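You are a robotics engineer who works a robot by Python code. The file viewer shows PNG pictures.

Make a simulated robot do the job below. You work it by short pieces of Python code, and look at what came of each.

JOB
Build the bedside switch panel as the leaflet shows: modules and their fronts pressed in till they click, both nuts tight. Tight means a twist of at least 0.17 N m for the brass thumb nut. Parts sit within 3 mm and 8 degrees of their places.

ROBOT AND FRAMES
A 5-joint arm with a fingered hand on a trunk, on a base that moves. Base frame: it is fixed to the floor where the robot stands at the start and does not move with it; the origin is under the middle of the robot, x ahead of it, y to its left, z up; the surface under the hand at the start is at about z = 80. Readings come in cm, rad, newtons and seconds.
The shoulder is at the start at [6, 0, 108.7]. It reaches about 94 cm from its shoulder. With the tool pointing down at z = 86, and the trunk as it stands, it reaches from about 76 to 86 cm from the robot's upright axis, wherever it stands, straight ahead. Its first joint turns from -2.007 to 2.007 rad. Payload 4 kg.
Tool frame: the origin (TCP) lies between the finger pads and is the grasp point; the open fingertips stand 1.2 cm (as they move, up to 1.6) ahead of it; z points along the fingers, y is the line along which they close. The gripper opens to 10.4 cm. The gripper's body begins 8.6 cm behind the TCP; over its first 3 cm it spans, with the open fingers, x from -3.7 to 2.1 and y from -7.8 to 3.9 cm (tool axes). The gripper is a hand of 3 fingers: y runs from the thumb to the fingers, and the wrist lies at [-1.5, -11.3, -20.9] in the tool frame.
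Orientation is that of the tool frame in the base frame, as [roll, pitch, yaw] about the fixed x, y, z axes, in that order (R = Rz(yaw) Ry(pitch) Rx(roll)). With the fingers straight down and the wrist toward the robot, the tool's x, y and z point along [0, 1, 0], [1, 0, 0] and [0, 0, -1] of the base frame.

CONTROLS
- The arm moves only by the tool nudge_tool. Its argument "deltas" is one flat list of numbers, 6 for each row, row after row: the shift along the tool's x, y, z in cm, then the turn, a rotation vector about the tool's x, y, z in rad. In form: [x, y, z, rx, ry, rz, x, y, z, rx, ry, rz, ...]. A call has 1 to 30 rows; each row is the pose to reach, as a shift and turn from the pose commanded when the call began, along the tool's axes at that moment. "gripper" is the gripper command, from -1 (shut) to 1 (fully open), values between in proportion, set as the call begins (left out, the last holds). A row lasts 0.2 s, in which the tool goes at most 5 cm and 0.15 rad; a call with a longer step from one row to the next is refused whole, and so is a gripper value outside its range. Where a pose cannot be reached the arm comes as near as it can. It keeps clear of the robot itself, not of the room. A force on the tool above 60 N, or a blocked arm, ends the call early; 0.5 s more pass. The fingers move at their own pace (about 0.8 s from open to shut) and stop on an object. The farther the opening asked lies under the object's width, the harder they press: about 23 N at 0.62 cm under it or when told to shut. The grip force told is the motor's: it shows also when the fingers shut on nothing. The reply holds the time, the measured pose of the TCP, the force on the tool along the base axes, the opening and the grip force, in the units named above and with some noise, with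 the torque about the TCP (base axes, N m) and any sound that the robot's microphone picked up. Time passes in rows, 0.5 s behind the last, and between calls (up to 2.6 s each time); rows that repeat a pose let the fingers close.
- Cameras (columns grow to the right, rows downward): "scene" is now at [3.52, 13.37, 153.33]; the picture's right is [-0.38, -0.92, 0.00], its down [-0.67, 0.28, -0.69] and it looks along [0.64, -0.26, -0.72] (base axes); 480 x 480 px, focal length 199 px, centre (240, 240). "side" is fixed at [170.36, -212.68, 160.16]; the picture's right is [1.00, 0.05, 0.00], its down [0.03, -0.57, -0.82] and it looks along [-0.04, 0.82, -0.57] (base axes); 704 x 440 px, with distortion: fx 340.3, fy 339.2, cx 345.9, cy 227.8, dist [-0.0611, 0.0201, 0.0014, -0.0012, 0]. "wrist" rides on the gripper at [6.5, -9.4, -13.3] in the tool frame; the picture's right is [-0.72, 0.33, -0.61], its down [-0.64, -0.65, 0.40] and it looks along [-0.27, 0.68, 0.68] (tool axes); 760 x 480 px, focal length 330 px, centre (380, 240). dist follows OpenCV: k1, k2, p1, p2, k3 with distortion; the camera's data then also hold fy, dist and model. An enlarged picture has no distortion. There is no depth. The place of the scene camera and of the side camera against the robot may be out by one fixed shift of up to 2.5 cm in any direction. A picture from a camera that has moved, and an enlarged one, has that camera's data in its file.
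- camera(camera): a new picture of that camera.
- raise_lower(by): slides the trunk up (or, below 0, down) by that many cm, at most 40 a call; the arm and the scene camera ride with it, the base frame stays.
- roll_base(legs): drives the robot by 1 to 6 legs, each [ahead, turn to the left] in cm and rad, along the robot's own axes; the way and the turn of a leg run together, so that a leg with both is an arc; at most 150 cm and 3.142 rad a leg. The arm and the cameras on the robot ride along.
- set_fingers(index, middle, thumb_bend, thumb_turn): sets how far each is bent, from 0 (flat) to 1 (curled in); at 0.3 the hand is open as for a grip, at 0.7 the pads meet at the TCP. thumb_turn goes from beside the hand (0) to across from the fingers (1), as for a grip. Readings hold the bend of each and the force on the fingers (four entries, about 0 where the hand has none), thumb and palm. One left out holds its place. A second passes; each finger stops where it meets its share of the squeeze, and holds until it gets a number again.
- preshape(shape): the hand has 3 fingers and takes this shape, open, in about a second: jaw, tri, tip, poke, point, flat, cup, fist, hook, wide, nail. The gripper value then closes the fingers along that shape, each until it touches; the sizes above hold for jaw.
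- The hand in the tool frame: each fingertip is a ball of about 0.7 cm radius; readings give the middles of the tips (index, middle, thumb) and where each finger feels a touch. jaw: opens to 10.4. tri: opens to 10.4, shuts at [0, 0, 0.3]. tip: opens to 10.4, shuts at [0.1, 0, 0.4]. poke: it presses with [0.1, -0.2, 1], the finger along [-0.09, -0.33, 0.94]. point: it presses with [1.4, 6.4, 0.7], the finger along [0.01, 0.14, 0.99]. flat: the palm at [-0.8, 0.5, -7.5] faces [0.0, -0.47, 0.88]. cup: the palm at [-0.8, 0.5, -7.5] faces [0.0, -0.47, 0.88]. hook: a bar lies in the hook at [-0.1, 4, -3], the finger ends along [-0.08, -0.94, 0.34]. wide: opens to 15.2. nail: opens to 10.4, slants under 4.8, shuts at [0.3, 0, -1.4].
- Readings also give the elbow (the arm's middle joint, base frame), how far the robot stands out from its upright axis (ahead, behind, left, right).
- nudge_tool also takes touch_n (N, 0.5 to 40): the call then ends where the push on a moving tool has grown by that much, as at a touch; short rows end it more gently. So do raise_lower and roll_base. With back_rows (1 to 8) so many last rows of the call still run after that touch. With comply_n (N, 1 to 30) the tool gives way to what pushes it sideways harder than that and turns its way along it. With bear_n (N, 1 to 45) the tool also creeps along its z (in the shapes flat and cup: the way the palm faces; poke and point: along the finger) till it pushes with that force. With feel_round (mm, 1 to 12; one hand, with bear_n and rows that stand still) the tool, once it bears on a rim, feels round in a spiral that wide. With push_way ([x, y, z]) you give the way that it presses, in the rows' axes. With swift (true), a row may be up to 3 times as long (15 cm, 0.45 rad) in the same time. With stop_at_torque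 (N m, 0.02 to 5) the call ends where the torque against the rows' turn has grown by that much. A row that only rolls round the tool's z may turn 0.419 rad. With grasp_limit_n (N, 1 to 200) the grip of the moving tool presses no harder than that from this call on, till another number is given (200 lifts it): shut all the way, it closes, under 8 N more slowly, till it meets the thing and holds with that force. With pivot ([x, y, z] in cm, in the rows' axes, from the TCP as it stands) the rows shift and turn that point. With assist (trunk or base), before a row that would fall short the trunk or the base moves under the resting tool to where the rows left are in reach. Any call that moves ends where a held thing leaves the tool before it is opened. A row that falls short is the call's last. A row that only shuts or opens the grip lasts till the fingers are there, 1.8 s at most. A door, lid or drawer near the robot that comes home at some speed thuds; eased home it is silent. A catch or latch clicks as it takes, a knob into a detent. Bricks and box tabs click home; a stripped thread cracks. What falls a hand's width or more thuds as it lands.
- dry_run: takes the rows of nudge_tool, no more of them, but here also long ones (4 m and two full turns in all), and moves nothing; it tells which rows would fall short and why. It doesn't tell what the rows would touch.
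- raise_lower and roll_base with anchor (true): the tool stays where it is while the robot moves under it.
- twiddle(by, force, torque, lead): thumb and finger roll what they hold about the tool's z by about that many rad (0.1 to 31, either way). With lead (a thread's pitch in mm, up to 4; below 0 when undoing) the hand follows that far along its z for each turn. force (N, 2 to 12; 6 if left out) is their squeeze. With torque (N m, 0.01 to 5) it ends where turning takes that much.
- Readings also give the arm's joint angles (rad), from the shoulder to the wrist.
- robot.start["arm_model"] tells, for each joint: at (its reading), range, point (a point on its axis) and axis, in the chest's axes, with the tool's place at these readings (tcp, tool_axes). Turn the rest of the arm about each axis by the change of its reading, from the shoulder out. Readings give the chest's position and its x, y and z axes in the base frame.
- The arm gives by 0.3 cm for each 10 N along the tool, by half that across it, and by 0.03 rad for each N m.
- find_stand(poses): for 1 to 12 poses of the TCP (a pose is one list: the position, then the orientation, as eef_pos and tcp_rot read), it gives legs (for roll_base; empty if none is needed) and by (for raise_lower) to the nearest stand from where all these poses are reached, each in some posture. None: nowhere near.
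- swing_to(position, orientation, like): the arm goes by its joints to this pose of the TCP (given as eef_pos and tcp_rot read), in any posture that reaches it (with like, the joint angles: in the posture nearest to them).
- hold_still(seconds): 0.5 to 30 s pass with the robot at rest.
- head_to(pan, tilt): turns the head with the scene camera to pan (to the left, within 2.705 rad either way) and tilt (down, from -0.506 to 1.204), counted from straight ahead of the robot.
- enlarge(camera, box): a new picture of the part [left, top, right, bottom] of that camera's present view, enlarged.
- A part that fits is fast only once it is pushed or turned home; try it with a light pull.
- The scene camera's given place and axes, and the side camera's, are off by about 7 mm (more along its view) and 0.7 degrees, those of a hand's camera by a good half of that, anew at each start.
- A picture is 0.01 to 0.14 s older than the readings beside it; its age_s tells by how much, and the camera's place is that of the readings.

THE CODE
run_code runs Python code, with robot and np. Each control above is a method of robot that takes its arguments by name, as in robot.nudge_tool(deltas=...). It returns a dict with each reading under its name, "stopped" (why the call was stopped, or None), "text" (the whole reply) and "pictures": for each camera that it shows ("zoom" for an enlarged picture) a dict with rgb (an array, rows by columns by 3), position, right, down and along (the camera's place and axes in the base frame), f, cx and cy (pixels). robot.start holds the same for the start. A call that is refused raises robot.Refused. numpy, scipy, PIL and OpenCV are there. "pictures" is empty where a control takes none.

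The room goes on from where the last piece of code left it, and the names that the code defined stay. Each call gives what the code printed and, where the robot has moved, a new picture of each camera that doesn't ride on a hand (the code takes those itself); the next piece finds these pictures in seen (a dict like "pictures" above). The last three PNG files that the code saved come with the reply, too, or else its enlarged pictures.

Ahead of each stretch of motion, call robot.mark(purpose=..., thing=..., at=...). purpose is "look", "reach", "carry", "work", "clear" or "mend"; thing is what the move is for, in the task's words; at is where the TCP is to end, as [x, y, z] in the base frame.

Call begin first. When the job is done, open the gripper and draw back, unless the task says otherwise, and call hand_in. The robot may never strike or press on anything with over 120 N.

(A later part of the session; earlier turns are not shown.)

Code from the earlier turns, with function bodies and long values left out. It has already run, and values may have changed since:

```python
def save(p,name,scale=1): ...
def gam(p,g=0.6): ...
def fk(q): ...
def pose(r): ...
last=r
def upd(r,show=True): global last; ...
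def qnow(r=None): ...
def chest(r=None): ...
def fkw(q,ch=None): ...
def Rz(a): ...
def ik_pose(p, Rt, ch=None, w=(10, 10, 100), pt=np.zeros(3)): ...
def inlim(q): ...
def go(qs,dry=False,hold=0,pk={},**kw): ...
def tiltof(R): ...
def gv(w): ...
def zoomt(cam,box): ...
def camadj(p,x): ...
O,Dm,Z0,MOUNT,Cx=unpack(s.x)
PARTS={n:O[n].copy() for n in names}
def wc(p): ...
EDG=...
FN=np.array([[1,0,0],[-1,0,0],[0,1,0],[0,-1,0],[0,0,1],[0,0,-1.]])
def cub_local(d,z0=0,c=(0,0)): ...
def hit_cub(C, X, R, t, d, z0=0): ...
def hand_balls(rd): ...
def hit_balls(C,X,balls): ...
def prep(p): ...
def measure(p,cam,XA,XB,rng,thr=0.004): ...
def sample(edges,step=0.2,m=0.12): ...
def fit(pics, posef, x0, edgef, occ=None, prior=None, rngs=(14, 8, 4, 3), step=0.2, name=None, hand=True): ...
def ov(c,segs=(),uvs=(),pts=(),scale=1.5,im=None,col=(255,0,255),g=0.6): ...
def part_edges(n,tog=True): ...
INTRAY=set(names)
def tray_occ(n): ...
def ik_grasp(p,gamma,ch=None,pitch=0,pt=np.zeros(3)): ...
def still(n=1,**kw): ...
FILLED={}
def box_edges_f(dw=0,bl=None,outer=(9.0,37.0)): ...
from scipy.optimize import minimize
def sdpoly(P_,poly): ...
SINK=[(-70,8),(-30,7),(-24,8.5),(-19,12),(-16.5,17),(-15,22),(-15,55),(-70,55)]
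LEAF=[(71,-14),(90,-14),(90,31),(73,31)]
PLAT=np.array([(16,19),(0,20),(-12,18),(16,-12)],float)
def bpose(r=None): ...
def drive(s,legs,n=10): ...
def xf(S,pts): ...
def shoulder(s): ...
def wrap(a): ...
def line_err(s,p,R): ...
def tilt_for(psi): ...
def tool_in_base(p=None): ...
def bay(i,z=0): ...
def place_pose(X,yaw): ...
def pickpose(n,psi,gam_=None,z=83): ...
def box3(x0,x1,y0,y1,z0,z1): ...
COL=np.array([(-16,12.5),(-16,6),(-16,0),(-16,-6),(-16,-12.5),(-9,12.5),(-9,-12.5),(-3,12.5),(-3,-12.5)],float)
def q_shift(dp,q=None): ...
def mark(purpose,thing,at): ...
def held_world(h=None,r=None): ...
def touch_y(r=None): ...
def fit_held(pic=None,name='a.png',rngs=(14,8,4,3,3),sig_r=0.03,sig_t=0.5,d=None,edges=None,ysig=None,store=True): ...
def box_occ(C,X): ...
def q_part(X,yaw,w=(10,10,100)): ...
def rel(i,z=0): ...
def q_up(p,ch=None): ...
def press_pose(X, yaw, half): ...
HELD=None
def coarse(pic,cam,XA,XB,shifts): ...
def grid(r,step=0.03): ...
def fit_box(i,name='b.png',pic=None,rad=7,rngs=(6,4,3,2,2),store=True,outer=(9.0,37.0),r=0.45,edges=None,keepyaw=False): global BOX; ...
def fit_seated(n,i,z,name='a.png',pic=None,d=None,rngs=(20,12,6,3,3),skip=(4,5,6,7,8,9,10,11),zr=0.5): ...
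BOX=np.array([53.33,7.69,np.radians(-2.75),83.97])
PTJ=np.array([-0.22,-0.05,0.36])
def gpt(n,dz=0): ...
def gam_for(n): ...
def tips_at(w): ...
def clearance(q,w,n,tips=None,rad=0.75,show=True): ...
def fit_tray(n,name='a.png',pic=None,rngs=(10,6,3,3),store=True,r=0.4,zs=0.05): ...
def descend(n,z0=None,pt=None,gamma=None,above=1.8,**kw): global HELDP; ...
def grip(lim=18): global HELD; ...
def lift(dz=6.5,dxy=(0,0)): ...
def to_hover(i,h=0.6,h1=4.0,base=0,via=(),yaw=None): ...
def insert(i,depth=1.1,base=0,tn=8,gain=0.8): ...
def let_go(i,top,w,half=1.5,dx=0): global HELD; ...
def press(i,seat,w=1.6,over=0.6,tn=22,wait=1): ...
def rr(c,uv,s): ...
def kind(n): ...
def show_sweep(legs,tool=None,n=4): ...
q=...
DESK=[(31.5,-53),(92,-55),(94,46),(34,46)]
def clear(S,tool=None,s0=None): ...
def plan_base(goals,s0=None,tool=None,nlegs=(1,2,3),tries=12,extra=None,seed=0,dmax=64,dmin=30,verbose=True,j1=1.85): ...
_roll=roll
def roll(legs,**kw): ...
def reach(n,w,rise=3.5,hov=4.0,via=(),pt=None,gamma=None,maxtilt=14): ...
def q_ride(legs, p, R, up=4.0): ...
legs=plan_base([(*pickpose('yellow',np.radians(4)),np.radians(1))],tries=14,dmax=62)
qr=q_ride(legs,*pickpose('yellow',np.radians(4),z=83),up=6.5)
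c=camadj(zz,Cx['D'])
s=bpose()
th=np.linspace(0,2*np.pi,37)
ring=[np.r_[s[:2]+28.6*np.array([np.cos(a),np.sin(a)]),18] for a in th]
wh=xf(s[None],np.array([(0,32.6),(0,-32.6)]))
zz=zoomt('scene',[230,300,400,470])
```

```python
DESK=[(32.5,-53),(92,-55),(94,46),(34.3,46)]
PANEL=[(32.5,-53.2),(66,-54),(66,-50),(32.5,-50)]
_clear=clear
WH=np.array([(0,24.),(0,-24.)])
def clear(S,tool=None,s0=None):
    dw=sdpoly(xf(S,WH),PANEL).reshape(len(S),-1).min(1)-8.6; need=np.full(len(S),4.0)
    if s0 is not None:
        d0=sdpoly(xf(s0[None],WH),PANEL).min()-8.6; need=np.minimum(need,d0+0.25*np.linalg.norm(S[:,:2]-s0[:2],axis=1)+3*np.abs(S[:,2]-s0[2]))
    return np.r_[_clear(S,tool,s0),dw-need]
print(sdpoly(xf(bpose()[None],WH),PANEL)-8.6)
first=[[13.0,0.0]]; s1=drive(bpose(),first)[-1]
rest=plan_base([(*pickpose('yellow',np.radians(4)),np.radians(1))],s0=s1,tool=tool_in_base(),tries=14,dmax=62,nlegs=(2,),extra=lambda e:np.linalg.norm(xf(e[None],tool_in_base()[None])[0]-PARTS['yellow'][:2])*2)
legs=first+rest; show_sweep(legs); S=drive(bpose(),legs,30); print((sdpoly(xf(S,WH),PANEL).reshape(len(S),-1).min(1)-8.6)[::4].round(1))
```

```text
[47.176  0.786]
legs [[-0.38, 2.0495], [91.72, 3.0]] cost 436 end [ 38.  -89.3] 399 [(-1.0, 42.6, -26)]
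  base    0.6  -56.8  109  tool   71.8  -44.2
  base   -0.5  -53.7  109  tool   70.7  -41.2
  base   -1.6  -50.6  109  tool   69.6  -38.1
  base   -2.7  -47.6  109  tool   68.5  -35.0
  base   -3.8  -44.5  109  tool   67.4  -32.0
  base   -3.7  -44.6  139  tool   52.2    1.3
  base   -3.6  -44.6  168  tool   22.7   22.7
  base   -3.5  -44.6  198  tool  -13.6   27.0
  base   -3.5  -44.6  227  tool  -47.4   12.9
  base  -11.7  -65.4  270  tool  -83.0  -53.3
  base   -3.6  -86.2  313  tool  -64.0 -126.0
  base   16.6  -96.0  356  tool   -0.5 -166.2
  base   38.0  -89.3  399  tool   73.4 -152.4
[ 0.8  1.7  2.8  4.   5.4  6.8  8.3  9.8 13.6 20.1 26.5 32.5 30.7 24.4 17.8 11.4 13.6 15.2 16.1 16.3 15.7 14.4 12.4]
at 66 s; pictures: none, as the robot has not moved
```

```python
def refine_base(goals,init,s0=None,tool=None,extra=None,dmax=64,dmin=30,j1=1.85):
    s0=bpose() if s0 is None else np.array(s0,float)
    def L(x): return x.reshape(-1,2)*[30,1]
    def cons(x):
        S=drive(s0,L(x),14); o=[clear(S[1:],tool,s0)/10]
        for p,R,tol in goals:
            e,d,q1=line_err(S[-1],p,R); o.append([(tol+1e-4-e)*10,(tol+1e-4+e)*10,(dmax-d)/10,(d-dmin)/10,j1-q1,j1+q1])
        return np.concatenate(o)
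    def cost(x):
        l=L(x); c=np.sqrt(l[:,0]**2+(28*l[:,1])**2+0.25).sum()
        if extra: c+=extra(drive(s0,l,1)[-1])
        return c/30
    s=minimize(cost,(np.array(init,float)/[30,1]).ravel(),constraints=dict(type='ineq',fun=cons),method='SLSQP',options=dict(maxiter=200))
    legs=[[round(float(a),2),round(float(t),4)] for a,t in L(s.x) if abs(a)>0.15 or abs(t)>0.003]; e=drive(s0,legs)[-1]
    print('legs',legs,'cost %.0f'%(cost(s.x)*30),'viol %.3f'%cons(s.x).min(),'end',e[:2].round(1),'%.0f'%np.degrees(e[2]),[ (round(float(np.degrees(a)),1),round(float(d),1),round(np.degrees(b))) for a,d,b in [line_err(e,p,R) for p,R,_ in goals]])
    return legs if cons(s.x).min()>-5e-3 else None
s1=drive(bpose(),[[15.0,0.0]])[-1]
ex=lambda e:np.sqrt(((xf(e[None],tool_in_base()[None])[0]-PARTS['yellow'][:2])**2).sum()+0.1)*2
rest=refine_base([(*pickpose('yellow',np.radians(4)),np.radians(1.5))],[[0,-0.5],[-80,1.6]],s0=s1,tool=tool_in_base(),extra=ex)
legs=[[15.0,0.0]]+rest; show_sweep(legs); S=drive(bpose(),legs,30); print((sdpoly(xf(S,WH),PANEL).reshape(len(S),-1).min(1)-8.6)[::4].round(1))
```

```text
legs [[-4.03, -0.4333], [-79.36, 1.4948]] cost 103 viol -0.000 end [  39.9 -103.9] 170 [(-1.5, 62.0, 106)]
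  base    0.6  -56.8  109  tool   71.8  -44.2
  base   -0.7  -53.2  109  tool   70.5  -40.7
  base   -1.9  -49.7  109  tool   69.3  -37.2
  base   -3.2  -46.1  109  tool   68.0  -33.6
  base   -4.4  -42.6  109  tool   66.8  -30.1
  base   -4.1  -43.6  103  tool   68.0  -38.8
  base   -4.0  -44.6   97  tool   68.3  -47.6
  base   -3.9  -45.6   91  tool   67.6  -56.4
  base   -3.9  -46.6   85  tool   65.9  -65.1
  base   -2.1  -66.2  106  tool   69.7  -58.0
  base    6.8  -83.8  127  tool   70.6  -49.9
  base   21.4  -97.0  149  tool   68.5  -42.1
  base   39.9 -103.9  170  tool   63.7  -35.6
[ 0.8  1.8  3.2  4.6  6.2  7.9  9.7 11.5 11.5  9.8  8.3  6.9  5.7  4.8  4.2  4.   4.   4.8  6.8  9.5 12.7 15.6 17.6]
at 66 s; pictures: none, as the robot has not moved
```

```python
mark('mend','yellow module',gpt('yellow',6))
roll(legs); print(np.degrees(line_err(bpose(),*pickpose('yellow',0))[0]))
x,_p=fit_tray('yellow',zs=0.1)
q,_e=ik_grasp(gpt('yellow'),gam_for('yellow'),pt=PTJ); clearance(q,5.5,'yellow'); print(tiltof(fkw(q)[1]))
```

```text
clock 73.4 | eef_pos [62.8, -34.14, 89.46] | contact_force [0.1, 0.0, -0.8] | moment [0.0, 0.0, -0.02] | width 5.46 | grasp_force 0.1 | stopped: None
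    {'stops so far': 2, 'cut short': 'leg 3'}
base [  40.1  -102.72] 171.2 planned [  39.93 -103.89] 170.3 read [39.68, -102.57, 2.989]
3.224464274865516
yellow xy [ 63.466 -35.738] yaw 61.9 z0 80.42 was [ 63.656 -35.648] 62.1 184 0.9
w 5.5 [(0.21, 'plate'), (0.85, 'plate'), (0.33, 'purple')]
2.241620693790904
at 73 s; pictures: scene, side, a.png
```

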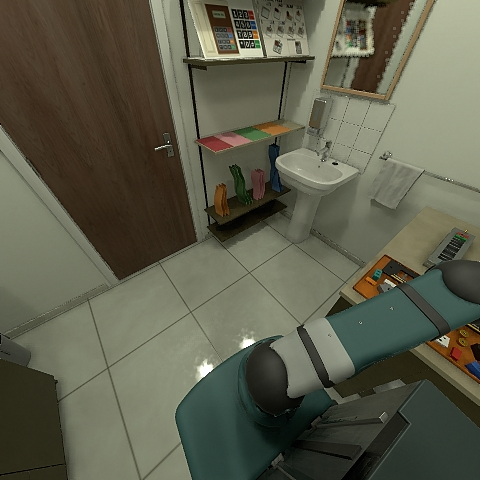

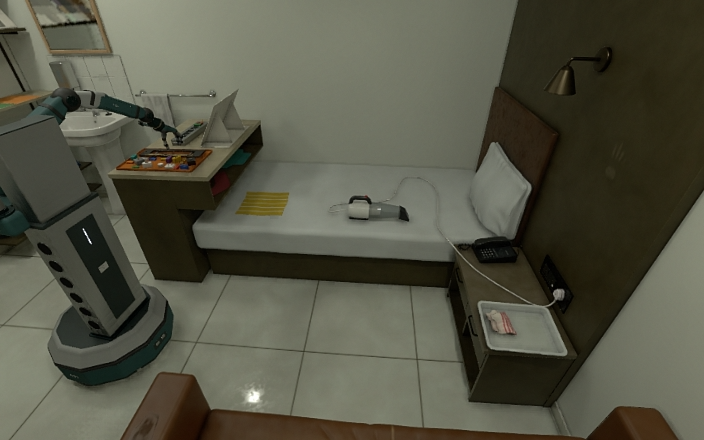

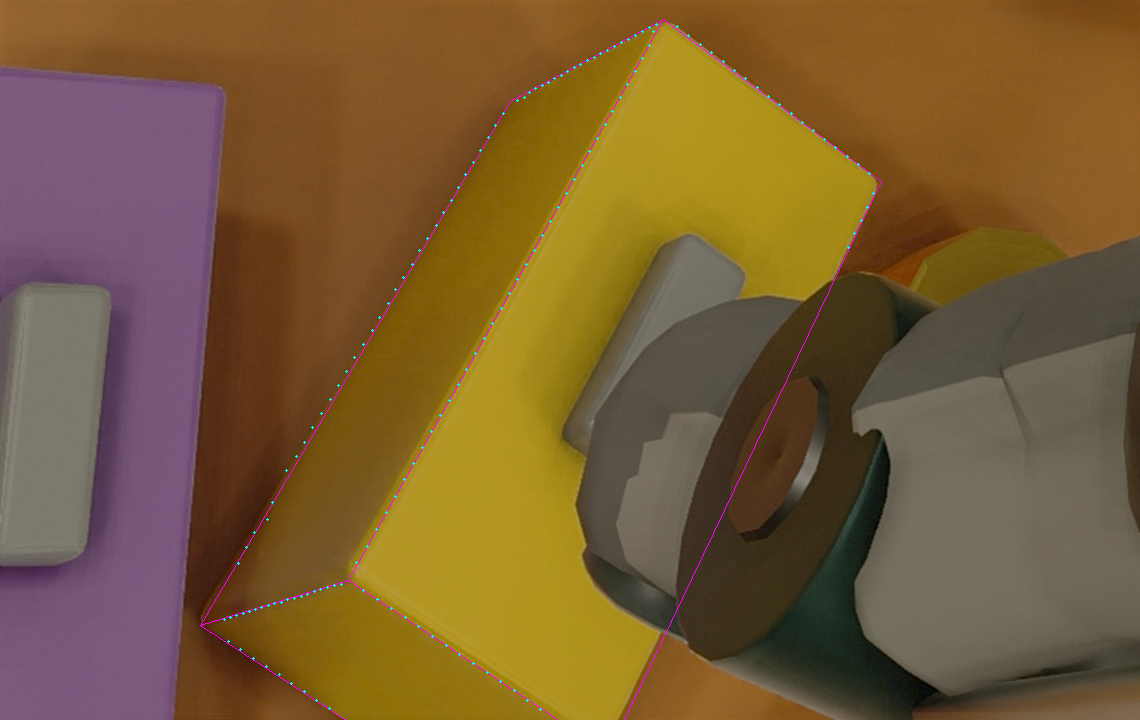

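```python
print([l for l in last['text'].split('\n') if 'cut' in l or 'stops' in l])
mark('reach','yellow module',gpt('yellow',0.35))
descend('yellow',z0=80.44,above=2.5)
assert np.linalg.norm(last['contact_force'])<3
grip()
mark('carry','yellow module',bay(2,1.6))
u=PARTS['yellow'][:2]-shoulder(bpose()); u/=np.linalg.norm(u)
lift(8.5,dxy=-u*18)
ph,_,_=fit_held(); print(touch_y())
gpl=place_pose(bay(2,1),BOX[2])
legs=refine_base([(*gpl,0)],[[80,-1.45],[55,-0.2]],tool=tool_in_base(),extra=lambda e:1*abs(e[0]+3)); show_sweep(legs)
```

```text
['stops so far: 2', 'cut short: leg 3']
clock 75.1 | eef_pos [63.26, -35.51, 83.08] | contact_force [1.5, 0.2, 0.6] | moment [-0.03, 0.02, -0.01] | width 5.46 | grasp_force 0.0 | stopped: None
    {"joints allow a turn about the tool's z of": [0.0, 0.0], 'stops so far': 2}
clock 76.5 | eef_pos [63.26, -35.52, 83.08] | contact_force [0.1, 0.2, 0.0] | moment [-0.02, 0.01, 0.0] | width 3.96 | grasp_force 18.5 | stopped: None
    {'mean force': [-0.08, -0.09, -0.01], 'touch': [[0.6, 2.21, 0.32], [-1.11, 2.2, 0.3], [0.02, -2.27, 0.3]], "joints allow a turn about the tool's z of": [0.0, 0.0], 'stops so far': 2}
   forces [11.1, 5.9, 0.0, 0.1, 16.9, 0.0]
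clock 78.7 | eef_pos [55.84, -52.1, 91.57] | contact_force [-0.2, 1.0, -1.3] | moment [0.0, -0.02, -0.02] | width 3.9 | grasp_force 17.9 | stopped: None
    {'touch': [[0.52, 2.16, 0.36], [-1.1, 2.21, 0.41], [-0.06, -2.39, 0.28]], "joints allow a turn about the tool's z of": [0.0, 0.0], 'stops so far': 2}
   forces [11.0, 6.1, 0.0, 0.1, 17.0, 0.0]
held: grip pt [-0.366  0.072  0.46 ] change [-0.144  0.122  0.05 ] [2.631 0.075 1.671] 152 0.93
(np.float64(-0.10250000000000004), np.float64(4.575))
legs [[69.64, -1.3351], [62.08, -0.197]] cost 141 viol -0.000 end [-3.   6.5] 83 [(0.0, 43.6, 82)]
  base   40.0 -102.7  171  tool   55.8  -52.1
  base   23.5  -97.3  152  tool   55.1  -54.6
  base    9.8  -86.7  133  tool   53.6  -56.8
  base    0.3  -72.3  114  tool   51.4  -58.3
  base   -4.0  -55.5   95  tool   48.9  -59.0
  base   -4.9  -40.0   92  tool   47.8  -46.2
  base   -5.0  -24.4   89  tool   47.3  -33.2
  base   -4.4   -8.9   86  tool   47.4  -20.3
  base   -3.0    6.5   83  tool   48.2   -7.4
at 79 s; pictures: scene, side, a.png
```

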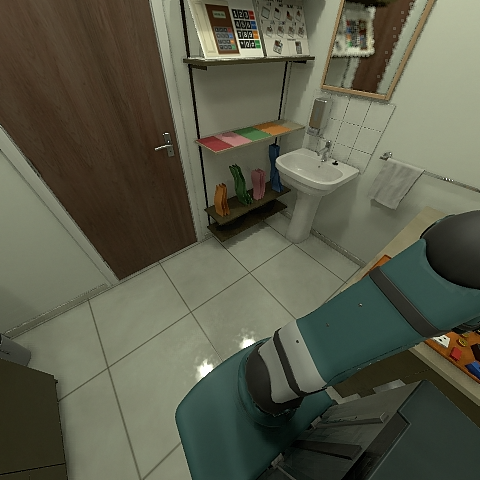

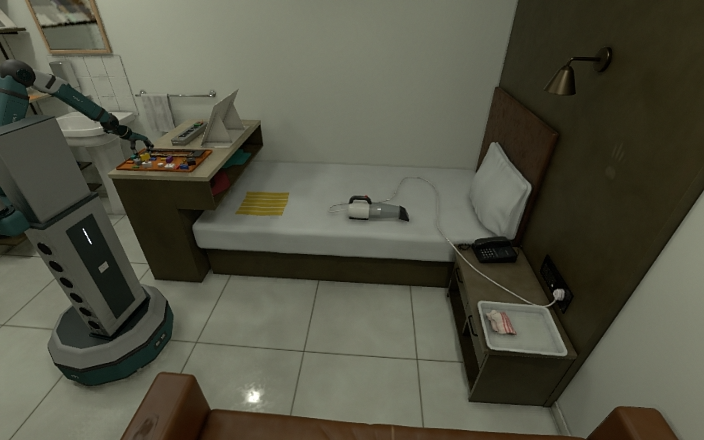

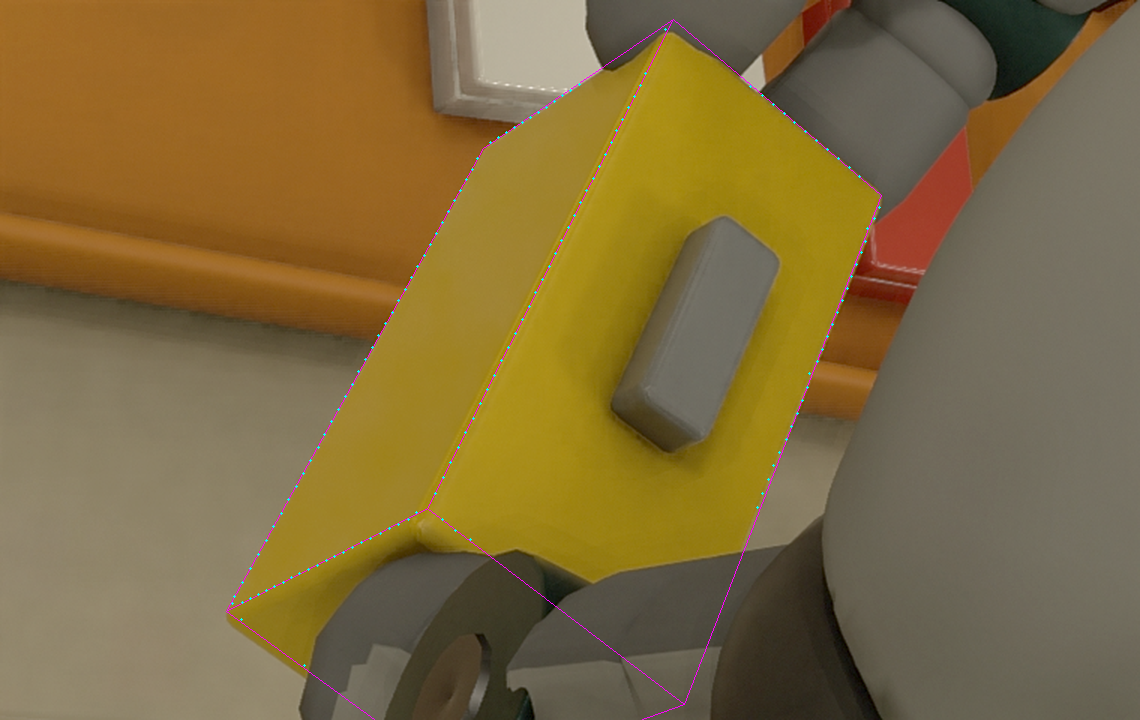

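```python
TY=[]
_upd=upd
def upd(r,show=True):
    _upd(r,show); T=r.get('touch')
    if T and T[2] is not None and (T[0] is not None or T[1] is not None): TY.append(touch_y(r)[0])
    else: TY.clear()
    return r
TY+=[-0.035,-0.10]
def ys(): return (float(np.mean(TY)),0.06/np.sqrt(len(TY))*3)
ph,_,_=fit_held(pic=ph,ysig=ys())
gpl=place_pose(bay(2,1),BOX[2])
def drive_to(goals,init,extra=None,**kw):
    legs=refine_base(goals,init,tool=tool_in_base(),extra=extra,**kw); assert legs
    if len(legs)>1 and sum(abs(a) for a,t in legs)>60:
        roll(legs[:-1]); l2=refine_base(goals,legs[-1:],tool=tool_in_base(),extra=extra,**kw)
        if l2 is None: l2=refine_base(goals,[[legs[-1][0]/2,legs[-1][1]/2]]*2,tool=tool_in_base(),extra=extra,**kw)
        assert l2; roll(l2)
    else: roll(legs)
    print('line error %.2f deg'%np.degrees(line_err(bpose(),*goals[0][:2])[0]))
drive_to([(*gpl,0)],legs,extra=lambda e:np.sqrt((e[0]+3.5)**2+1))
```

```text
held: grip pt [-0.316 -0.007  0.341] change [ 0.05  -0.079 -0.119] [ 0.742 -0.139  0.229] 174 0.93
legs [[69.38, -1.3298], [61.92, -0.1854]] cost 142 viol -0.000 end [-3.7  6.1] 84 [(0.0, 44.2, 83)]
clock 83.1 | eef_pos [49.24, -59.37, 91.62] | contact_force [0.3, 0.0, 1.2] | moment [-0.02, 0.01, 0.06] | width 3.79 | grasp_force 17.7 | stopped: None
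    {'touch': [[0.48, 2.25, 0.43], [-1.2, 2.27, 0.38], [-0.14, -2.3, 0.26]], 'stops so far': 2, 'cut short': 'leg 1'}
base [ -3.67 -55.94] 94.8 planned [ -4.   -55.72] 95.0 read [-3.9, -55.5, 1.654]
legs [[62.02, -0.1197]] cost 64 viol -0.000 end [-5.2  6. ] 88 [(0.0, 46.1, 86)]
clock 86.6 | eef_pos [47.1, -4.46, 91.51] | contact_force [0.7, -0.3, -0.2] | moment [0.02, -0.01, 0.03] | width 3.77 | grasp_force 17.5 | stopped: None
    {'touch': [[0.61, 2.17, 0.31], [-1.1, 2.23, 0.33], [-0.01, -2.26, 0.33]], 'stops so far': 2}
base [-4.95  5.77] 87.5 planned [-5.21  6.02] 88.0 read [-4.89, 6.13, 1.531]
line error 0.33 deg
at 87 s; pictures: scene, side, a.png
```

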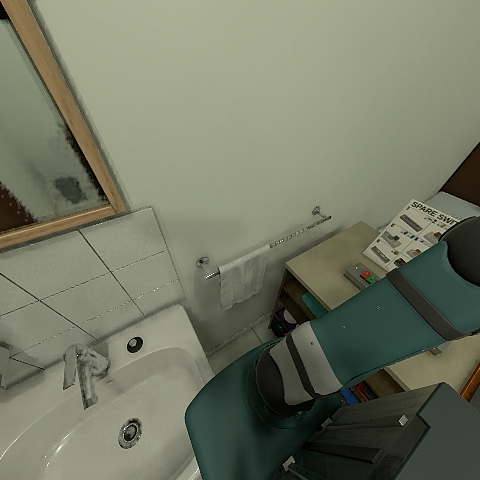

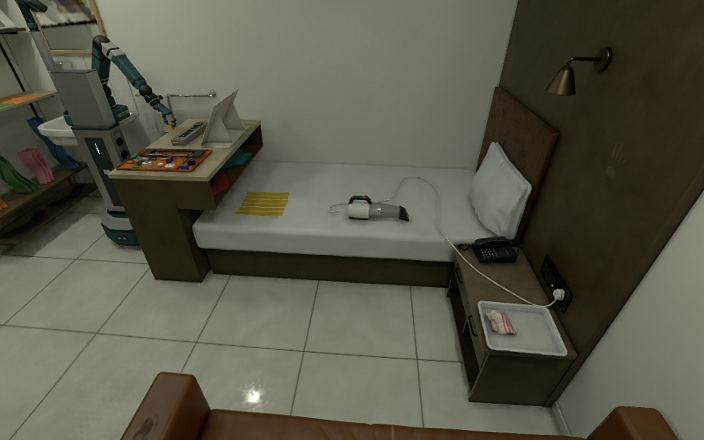

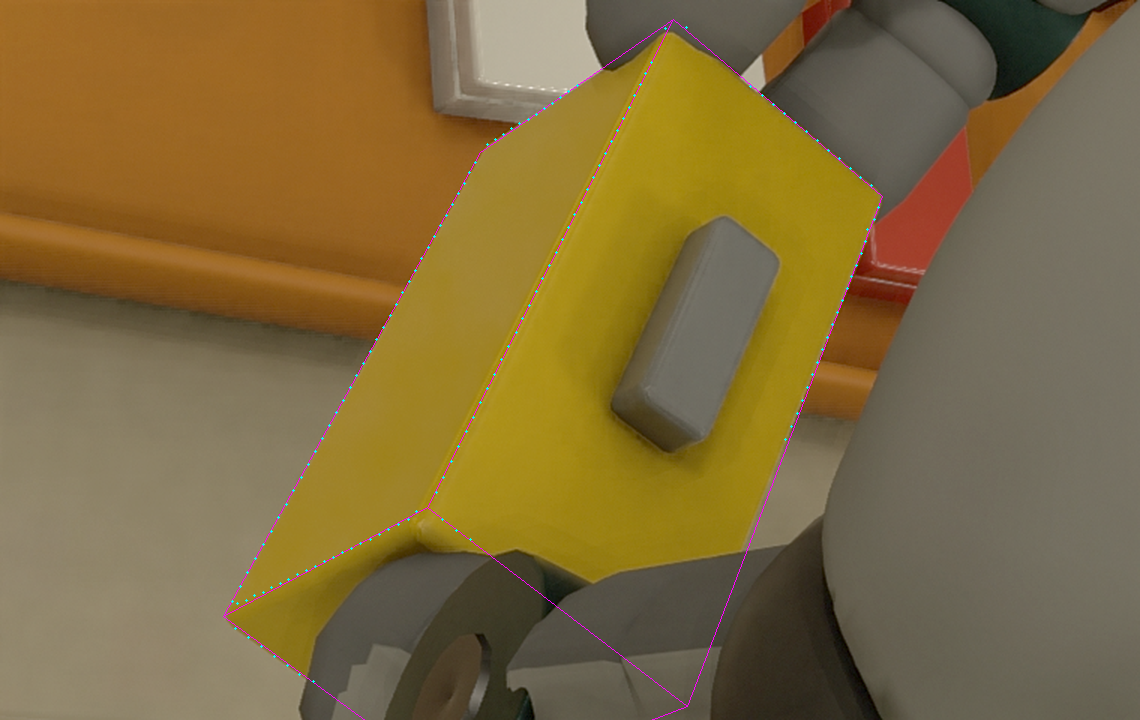

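```python
class Inner(tuple): pass
def cub_edges(d,camL,z0=0,c=(0,0),skip=()):
    C=cub_local(d,z0,c); out=[]
    for k,(i,j,f1,f2) in enumerate(EDG):
        if k in skip: continue
        v=camL-(C[i]+C[j])/2; v/=np.linalg.norm(v); a,b=FN[f1]@v,FN[f2]@v
        if min(a,b)>0.04: out.append(Inner((C[i],C[j])))
        elif max(a,b)>0.02 and (min(a,b)<-0.04 or (max(a,b)>0.3 and min(a,b)<=0)): out.append((C[i],C[j]))
    return out
def sample(edges,step=0.2,m=0.12):
    A=[];B=[]
    for e in edges:
        a,b=e; L=np.linalg.norm(b-a); st=step*(3.5 if isinstance(e,Inner) else 1)
        if L<2*m+0.02: continue
        for s in np.linspace(m/L,1-m/L,max(2,int(L/st))): A.append(a+(b-a)*s); B.append(a+(b-a)*(s+0.05/L))
    return np.array(A),np.array(B)
def to_hover(i,h=0.7,h1=4.0,base=0,via=(),yaw=None):
    yaw=BOX[2] if yaw is None else yaw
    qa,er=q_part(bay(i,base+h1),yaw); qb,er=q_part(bay(i,base+h),yaw); print('orientation error',er); assert np.abs(er).max()<2
    return go(list(via)+[qa,qb],pk=dict(vmax=4.6,vend=0.4,acc=1.1,blend=2.0))
pb,_=fit_box(5,rad=14,name='c.png')
to_hover(2,h=1.2)
print('by readings',rel(2))
ph,_,_=fit_held(ysig=ys()); pb,_=fit_box(2,rad=8); print('seen',rel(2),ys())
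```

```text
bay 6 [53.333  6.509 83.96 ] change [0.013 0.009 0.03 ] [0.171 0.049 0.143] 656 1.0 yaw -2.66
orientation error [0.109 0.004 0.001]
clock 88.6 | eef_pos [53.6, 15.66, 87.88] | contact_force [0.4, 0.1, -0.6] | moment [0.04, 0.04, -0.01] | width 3.77 | grasp_force 18.0 | stopped: None
    {'touch': [[0.57, 2.19, 0.35], [-1.07, 2.21, 0.23], [-0.03, -2.36, 0.28]], "joints allow a turn about the tool's z of": [0.0, 0.0], 'stops so far': 2}
by readings (array([-0.142,  0.11 ,  1.365]), array([ 0.205,  0.153, -0.206]))
held: grip pt [-0.293 -0.023  0.357] change [ 0.023 -0.016  0.016] [-1.28  -0.963 -0.356] 140 0.96
bay 3 [53.747 15.303 83.967] change [0.008 0.053 0.007] [-0.039  0.099 -0.213] 245 1.0 yaw -2.87
seen (array([-0.113,  0.044,  1.343]), array([-0.734, -1.169,  0.253])) (-0.052999999999999936, np.float64(0.08049844718999243))
at 89 s; pictures: scene, side, c.png, a.png, b.png
```

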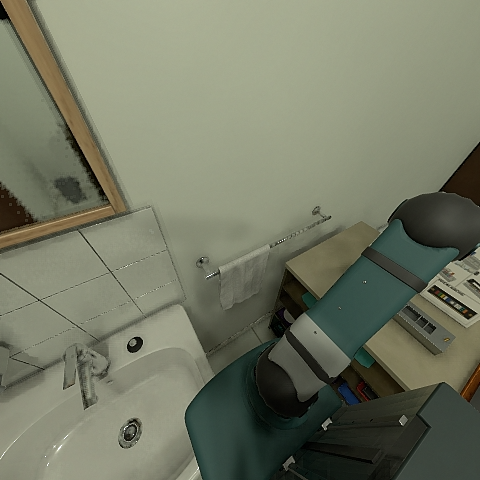

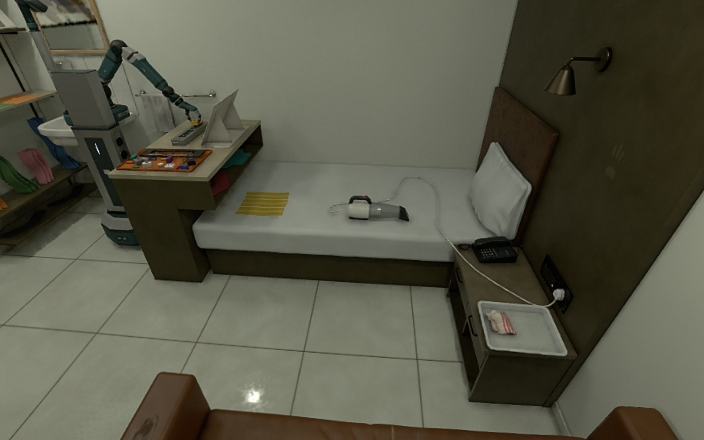

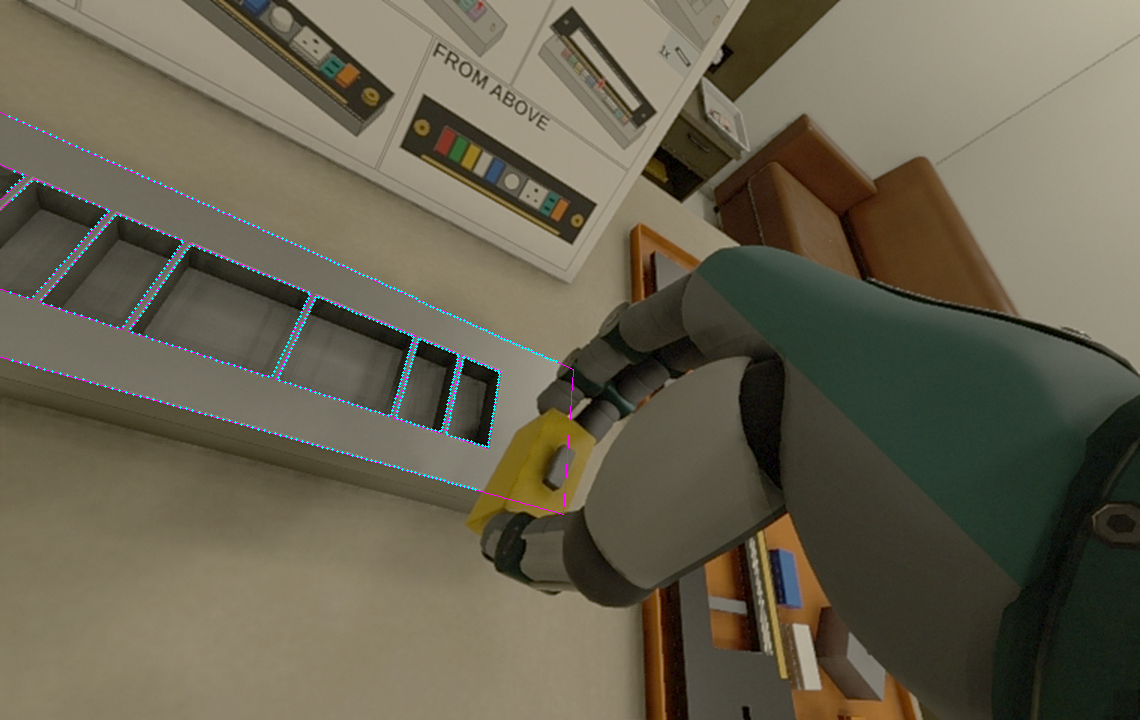

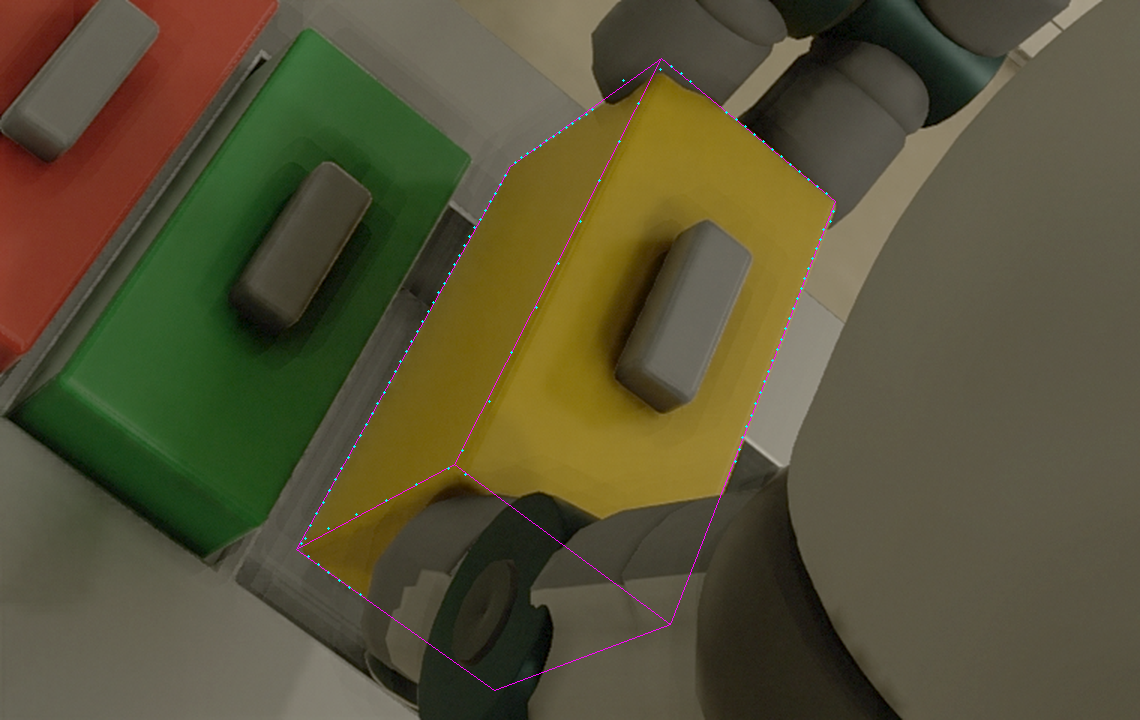

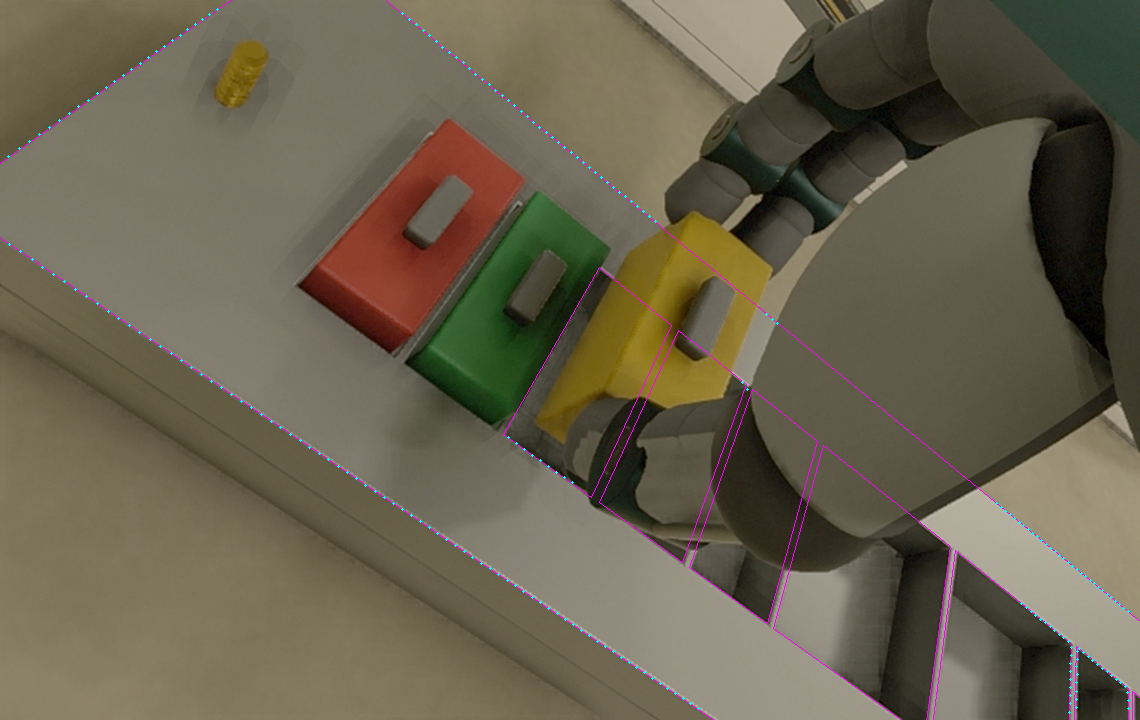

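```python
mark('work','yellow module',bay(2,1.3))
dep=insert(2,gain=0.95)
assert dep>0.7
let_go(2,2.7-dep,5.6,dx=0.35)
r=press(2,0.95)
FILLED[2]=('yellow',1.0)
pb,_=fit_box(2,rad=8,keepyaw=True,name=None); h=fit_seated('yellow',2,1.0,zr=0.5)
```

```text
clock 90.5 | eef_pos [53.79, 15.46, 85.43] | contact_force [-0.7, -0.8, 4.3] | moment [0.02, 0.05, -0.1] | width 3.72 | grasp_force 17.7 | stopped: None
    {'touch': [[0.6, 2.18, 0.42], [-1.09, 2.14, 0.32], [0.0, -2.27, 0.29]], "joints allow a turn about the tool's z of": [0.0, 0.0], 'stops so far': 2}
   sank 2.45 of 2.44
clock 91.8 | eef_pos [54.06, 15.3, 86.97] | contact_force [0.1, 0.5, 0.2] | moment [-0.02, 0.01, -0.04] | width 5.53 | grasp_force 0.1 | stopped: None
    {"joints allow a turn about the tool's z of": [0.0, 0.0], 'stops so far': 2}
clock 94.0 | eef_pos [54.22, 15.43, 86.1] | contact_force [1.0, -0.5, 12.7] | moment [0.0, 0.09, 0.0] | width 2.33 | grasp_force 5.1 | stopped: None
    {'touch': [None, [-0.89, 1.75, 1.17], [0.18, -1.29, 0.81]], "joints allow a turn about the tool's z of": [0.0, 0.0], 'heard': 'snap', 'stops so far': 2}
   forces [0.1, 5.1, 0.1, 0.0, 9.9, 0.1]
bay 3 [53.823 15.228 84.03 ] change [ 0.076 -0.075  0.062] [0.004 0.065 0.036] 257 1.0 yaw -2.83
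yellow top above box 1.04 side offset 0.02 yaw 0.2 19 0.84
at 94 s; pictures: scene, side, a.png
```

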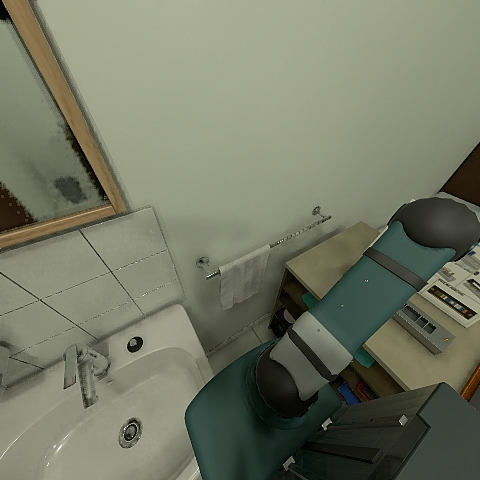

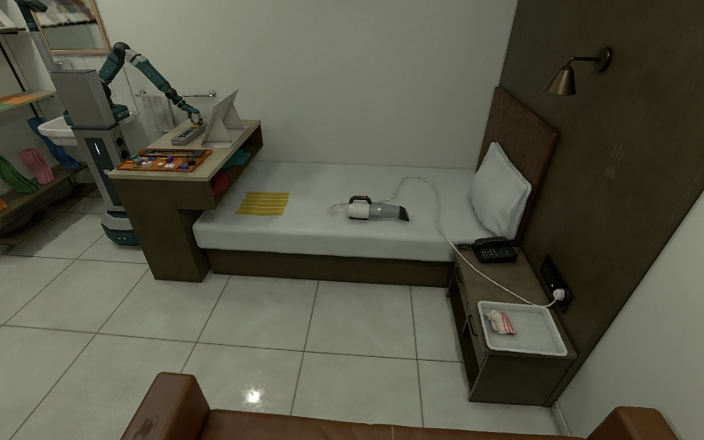

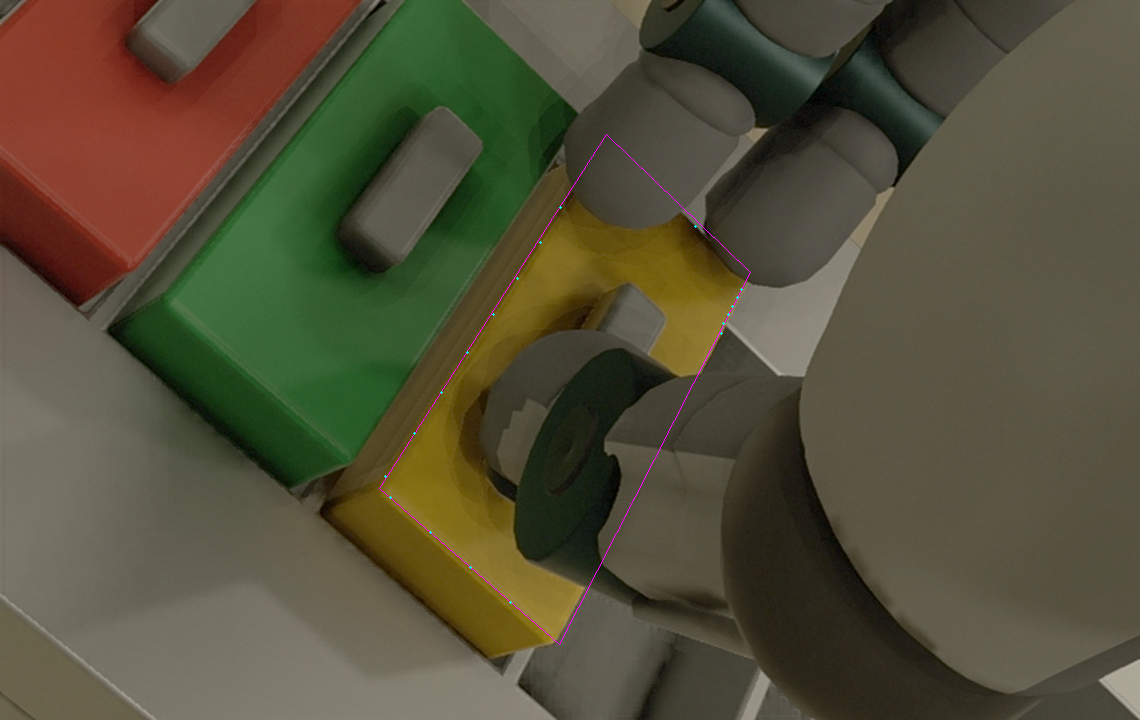

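```python
def let_go(i,top,w,half=1.5,dx=0.15,up=1.7):
    global HELD
    qp=press_pose(bay(i,top+up)+Rz(BOX[2])[:,0]*dx,BOX[2],half); HELD=None
    return go([q_shift([0,0,0.7]),qp],gripper=gv(w),pk=dict(vmax=1.0,vend=0.5,acc=0.3,blend=0.4))
def sweep_ok(legs,q):
    S=drive(bpose(),legs,14); T=xf(S,fk(q)[0][None,:2]); return (sdpoly(T,LEAF).min()>9) and T[:,1].max()<31
def approach(n,psi,w,init,up=6.5,rise=3.5,gamma=None,tol=0.5,extra=None,dmax=63,dry=False,**kw):
    goal=pickpose(n,np.radians(psi),gam_=gamma,z=gpt(n)[2]+0.35)
    legs=refine_base([(*goal,np.radians(tol))],init,tool=None,extra=extra,dmax=dmax,**kw); assert legs
    qr=q_ride(legs,*goal,up=up); ok=sweep_ok(legs,qr); print('ride posture',qr,'sweep ok',ok,sweep_ok(legs,qnow()))
    if dry: show_sweep(legs,fk(qr)[0][:2]); return legs,qr
    if ok:
        go([q_shift([0,0,rise]),qr],gripper=gv(w),pk=dict(vmax=4.6,blend=3)); roll(legs)
    else:
        assert sweep_ok(legs,qnow()); go([q_shift([0,0,rise+1])],pk=dict(vend=1.2)); roll(legs); reach(n,w,rise=0,gamma=gamma)
    return legs,qr
def look_part(n,w,gamma=None,pt=None):
    x,_p=fit_tray(n,zs=0.08); q,_e=ik_grasp(gpt(n),gam_for(n) if gamma is None else gamma,pt=PTJ if pt is None else pt); clearance(q,w,n); print('tilt %.1f'%tiltof(fkw(q)[1])); return x
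BOX[2]=np.radians(-2.78)
mark('reach','white module',gpt('white',0.35))
approach('white',0,5.8,[[-68,0.03]],extra=lambda e:np.sqrt((e[0]+6)**2+1))
x=look_part('white',5.8)
```

```text
legs [[-68.53, 0.0627]] cost 70 viol -0.000 end [ -5.9 -62.8] 91 [(-0.5, 46.1, 80)]
ride posture [ 1.39   0.551  1.914  0.031 -0.008] sweep ok True True
clock 95.4 | eef_pos [51.64, 21.15, 88.95] | contact_force [-0.3, 0.1, 0.5] | moment [-0.04, -0.01, 0.03] | width 5.73 | grasp_force 0.0 | stopped: None
    {"joints allow a turn about the tool's z of": [0.0, 0.0], 'stops so far': 2}
clock 99.2 | eef_pos [49.83, -44.11, 89.0] | contact_force [0.5, 0.2, 0.4] | moment [-0.04, -0.01, -0.01] | width 5.73 | grasp_force 0.1 | stopped: None
    {'stops so far': 2}
base [ -5.92 -62.84] 90.9 planned [ -5.95 -62.76] 91.1 read [-6.12, -63.06, 1.589]
white xy [ 50.179 -43.748] yaw 11.5 z0 80.50 was [ 50.    -43.858] 11.9 202 0.92
w 5.8 [(1.61, 'knob'), (1.45, 'knob'), (0.87, 'greenF')]
tilt 0.2
at 99 s; pictures: scene, side, a.png
```

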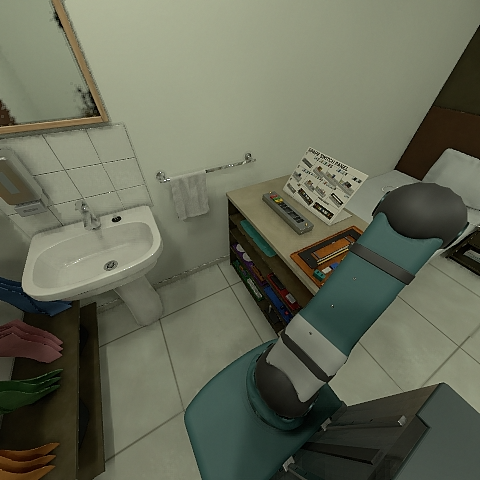

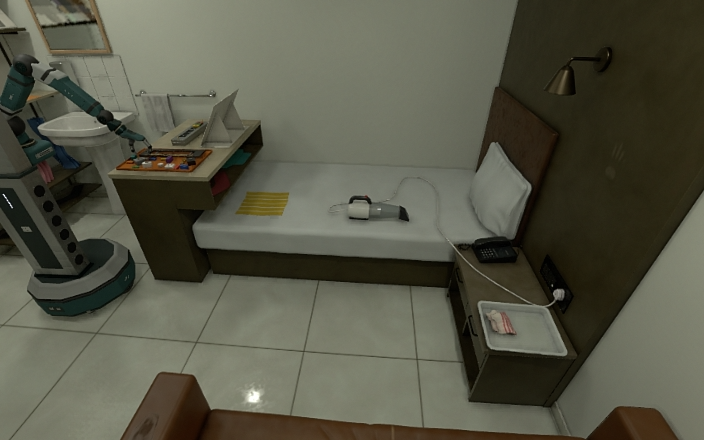

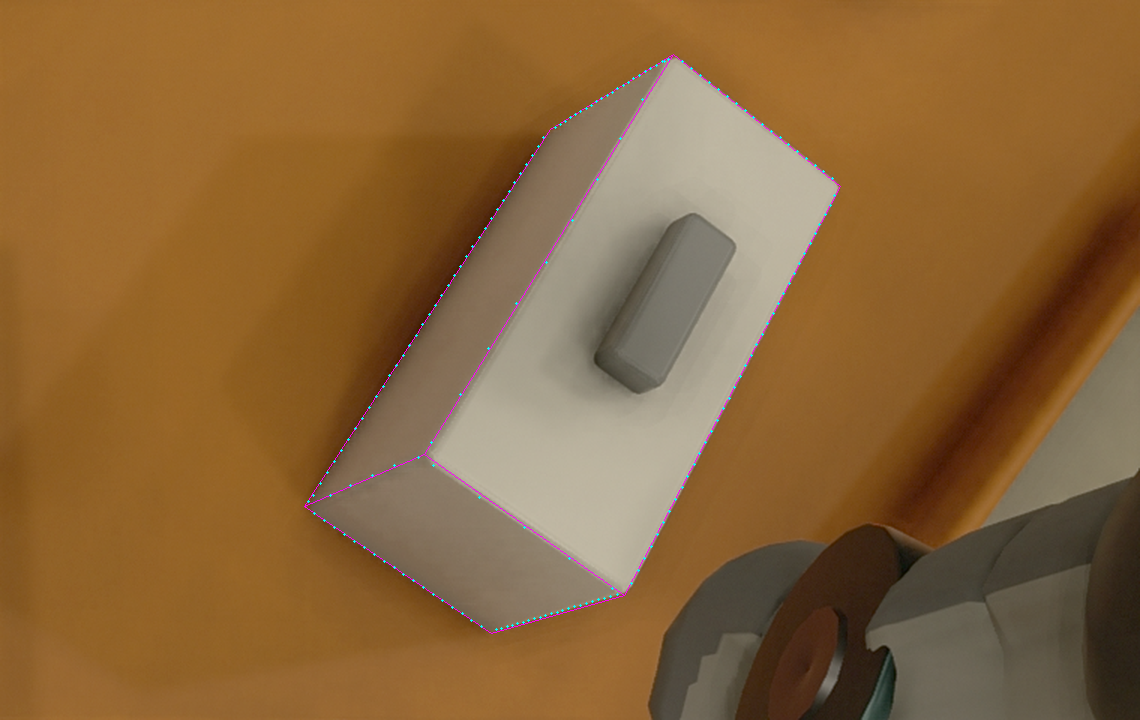

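```python
def carry(i,init,extra,base=0,up=4.5,rise=6.0,fitkw={},yaw=None,usey=True,**kw):
    yaw=BOX[2] if yaw is None else yaw
    INTRAY.discard(HELD['n']); g=place_pose(bay(i,base),yaw); legs=refine_base([(*g,0)],init,extra=extra,**kw); assert legs
    qr=q_ride(legs,*g,up=up); ok=sweep_ok(legs,qr); print('ride',qr,ok)
    if not ok: qr=q_shift([0,0,fkw(qr)[0][2]-pose(last)[0][2]]); assert sweep_ok(legs,qr)
    r=go([q_shift([0,0,min(rise,fkw(qr)[0][2]-pose(last)[0][2]-0.5)]),qr],pk=dict(acc=1.0,vend=0.8,vmax=4.4,blend=2.5)); print('   forces',r['finger forces'])
    assert r['grasp_force']>3 and r['width']>1
    fit_held(ysig=ys() if usey else None,**fitkw)
    drive_to([(*place_pose(bay(i,base),yaw),0)],legs,extra=extra,**kw)
xr=lambda x0:(lambda e:np.sqrt((e[0]-x0)**2+1))
descend('white',z0=x[3],above=2.5)
assert np.linalg.norm(last['contact_force'])<3
grip()
mark('carry','white module',bay(3,1.6))
carry(3,[[70,0]],xr(-5))
to_hover(3,h=1.1,h1=3.5)
ph,_,_=fit_held(ysig=ys()); pb,_=fit_box(3,rad=8); print('seen',rel(3),ys())
```

```text
clock 100.6 | eef_pos [50.1, -43.41, 83.07] | contact_force [0.0, 0.3, 0.7] | moment [-0.02, 0.0, 0.01] | width 5.73 | grasp_force 0.1 | stopped: None
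    {"joints allow a turn about the tool's z of": [0.0, 0.0], 'stops so far': 2}
clock 102.0 | eef_pos [50.07, -43.42, 83.08] | contact_force [0.7, -0.5, -0.2] | moment [0.01, -0.01, 0.01] | width 3.91 | grasp_force 18.0 | stopped: None
    {'mean force': [0.0, -0.15, 0.1], 'touch': [[0.59, 2.16, 0.42], [-1.09, 2.19, 0.38], [0.03, -2.3, 0.23]], "joints allow a turn about the tool's z of": [0.0, 0.0], 'stops so far': 2}
   forces [10.7, 6.1, 0.1, 0.1, 16.8, 0.0]
legs [[70.73, -0.0583]] cost 72 viol -0.000 end [-5.   7.9] 88 [(0.0, 47.1, 90)]
ride [1.571 0.539 1.87  0.087 0.007] True
clock 104.0 | eef_pos [52.26, -54.49, 91.12] | contact_force [-0.1, 0.1, -0.2] | moment [0.04, 0.03, 0.02] | width 3.85 | grasp_force 18.1 | stopped: None
    {'touch': [[0.59, 2.16, 0.34], [-1.02, 2.08, 0.45], [0.02, -2.35, 0.24]], "joints allow a turn about the tool's z of": [0.0, 0.0], 'stops so far': 2}
   forces [11.3, 6.4, 0.0, 0.0, 17.7, 0.0]
held: grip pt [-0.319 -0.081  0.415] change [-0.099 -0.031  0.005] [0.251 0.453 0.088] 149 0.87
legs [[71.57, -0.0597]] cost 73 viol -0.000 end [-5.   8.6] 87 [(0.0, 47.1, 90)]
clock 107.9 | eef_pos [54.02, 12.89, 91.1] | contact_force [-0.2, 0.0, 0.5] | moment [0.02, 0.01, 0.03] | width 3.85 | grasp_force 18.3 | stopped: None
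    {'touch': [[0.61, 2.2, 0.43], [-1.06, 2.03, 0.42], [-0.01, -2.33, 0.28]], 'stops so far': 2}
base [-4.76  8.57] 87.0 planned [-4.99  8.61] 87.5 read [-4.57, 8.48, 1.521]
line error 0.04 deg
orientation error [ 0.041 -0.002  0.   ]
clock 109.0 | eef_pos [53.68, 13.09, 87.85] | contact_force [-0.1, -0.7, -0.4] | moment [0.01, 0.02, 0.01] | width 3.85 | grasp_force 18.0 | stopped: None
    {'touch': [[0.59, 2.17, 0.42], [-1.05, 2.11, 0.32], [0.09, -2.36, 0.32]], "joints allow a turn about the tool's z of": [0.0, 0.0], 'stops so far': 2}
held: grip pt [-0.315 -0.085  0.406] change [ 0.003 -0.004 -0.01 ] [0.429 0.224 0.29 ] 143 0.88
bay 4 [53.64  12.697 83.952] change [-0.05  -0.034 -0.078] [-0.039  0.02   0.044] 227 1.0 yaw -2.74
seen (array([-0.091,  0.085,  1.293]), array([ 0.222,  0.713, -0.267])) (-0.09875, np.float64(0.09))
at 109 s; pictures: scene, side, a.png, b.png
```

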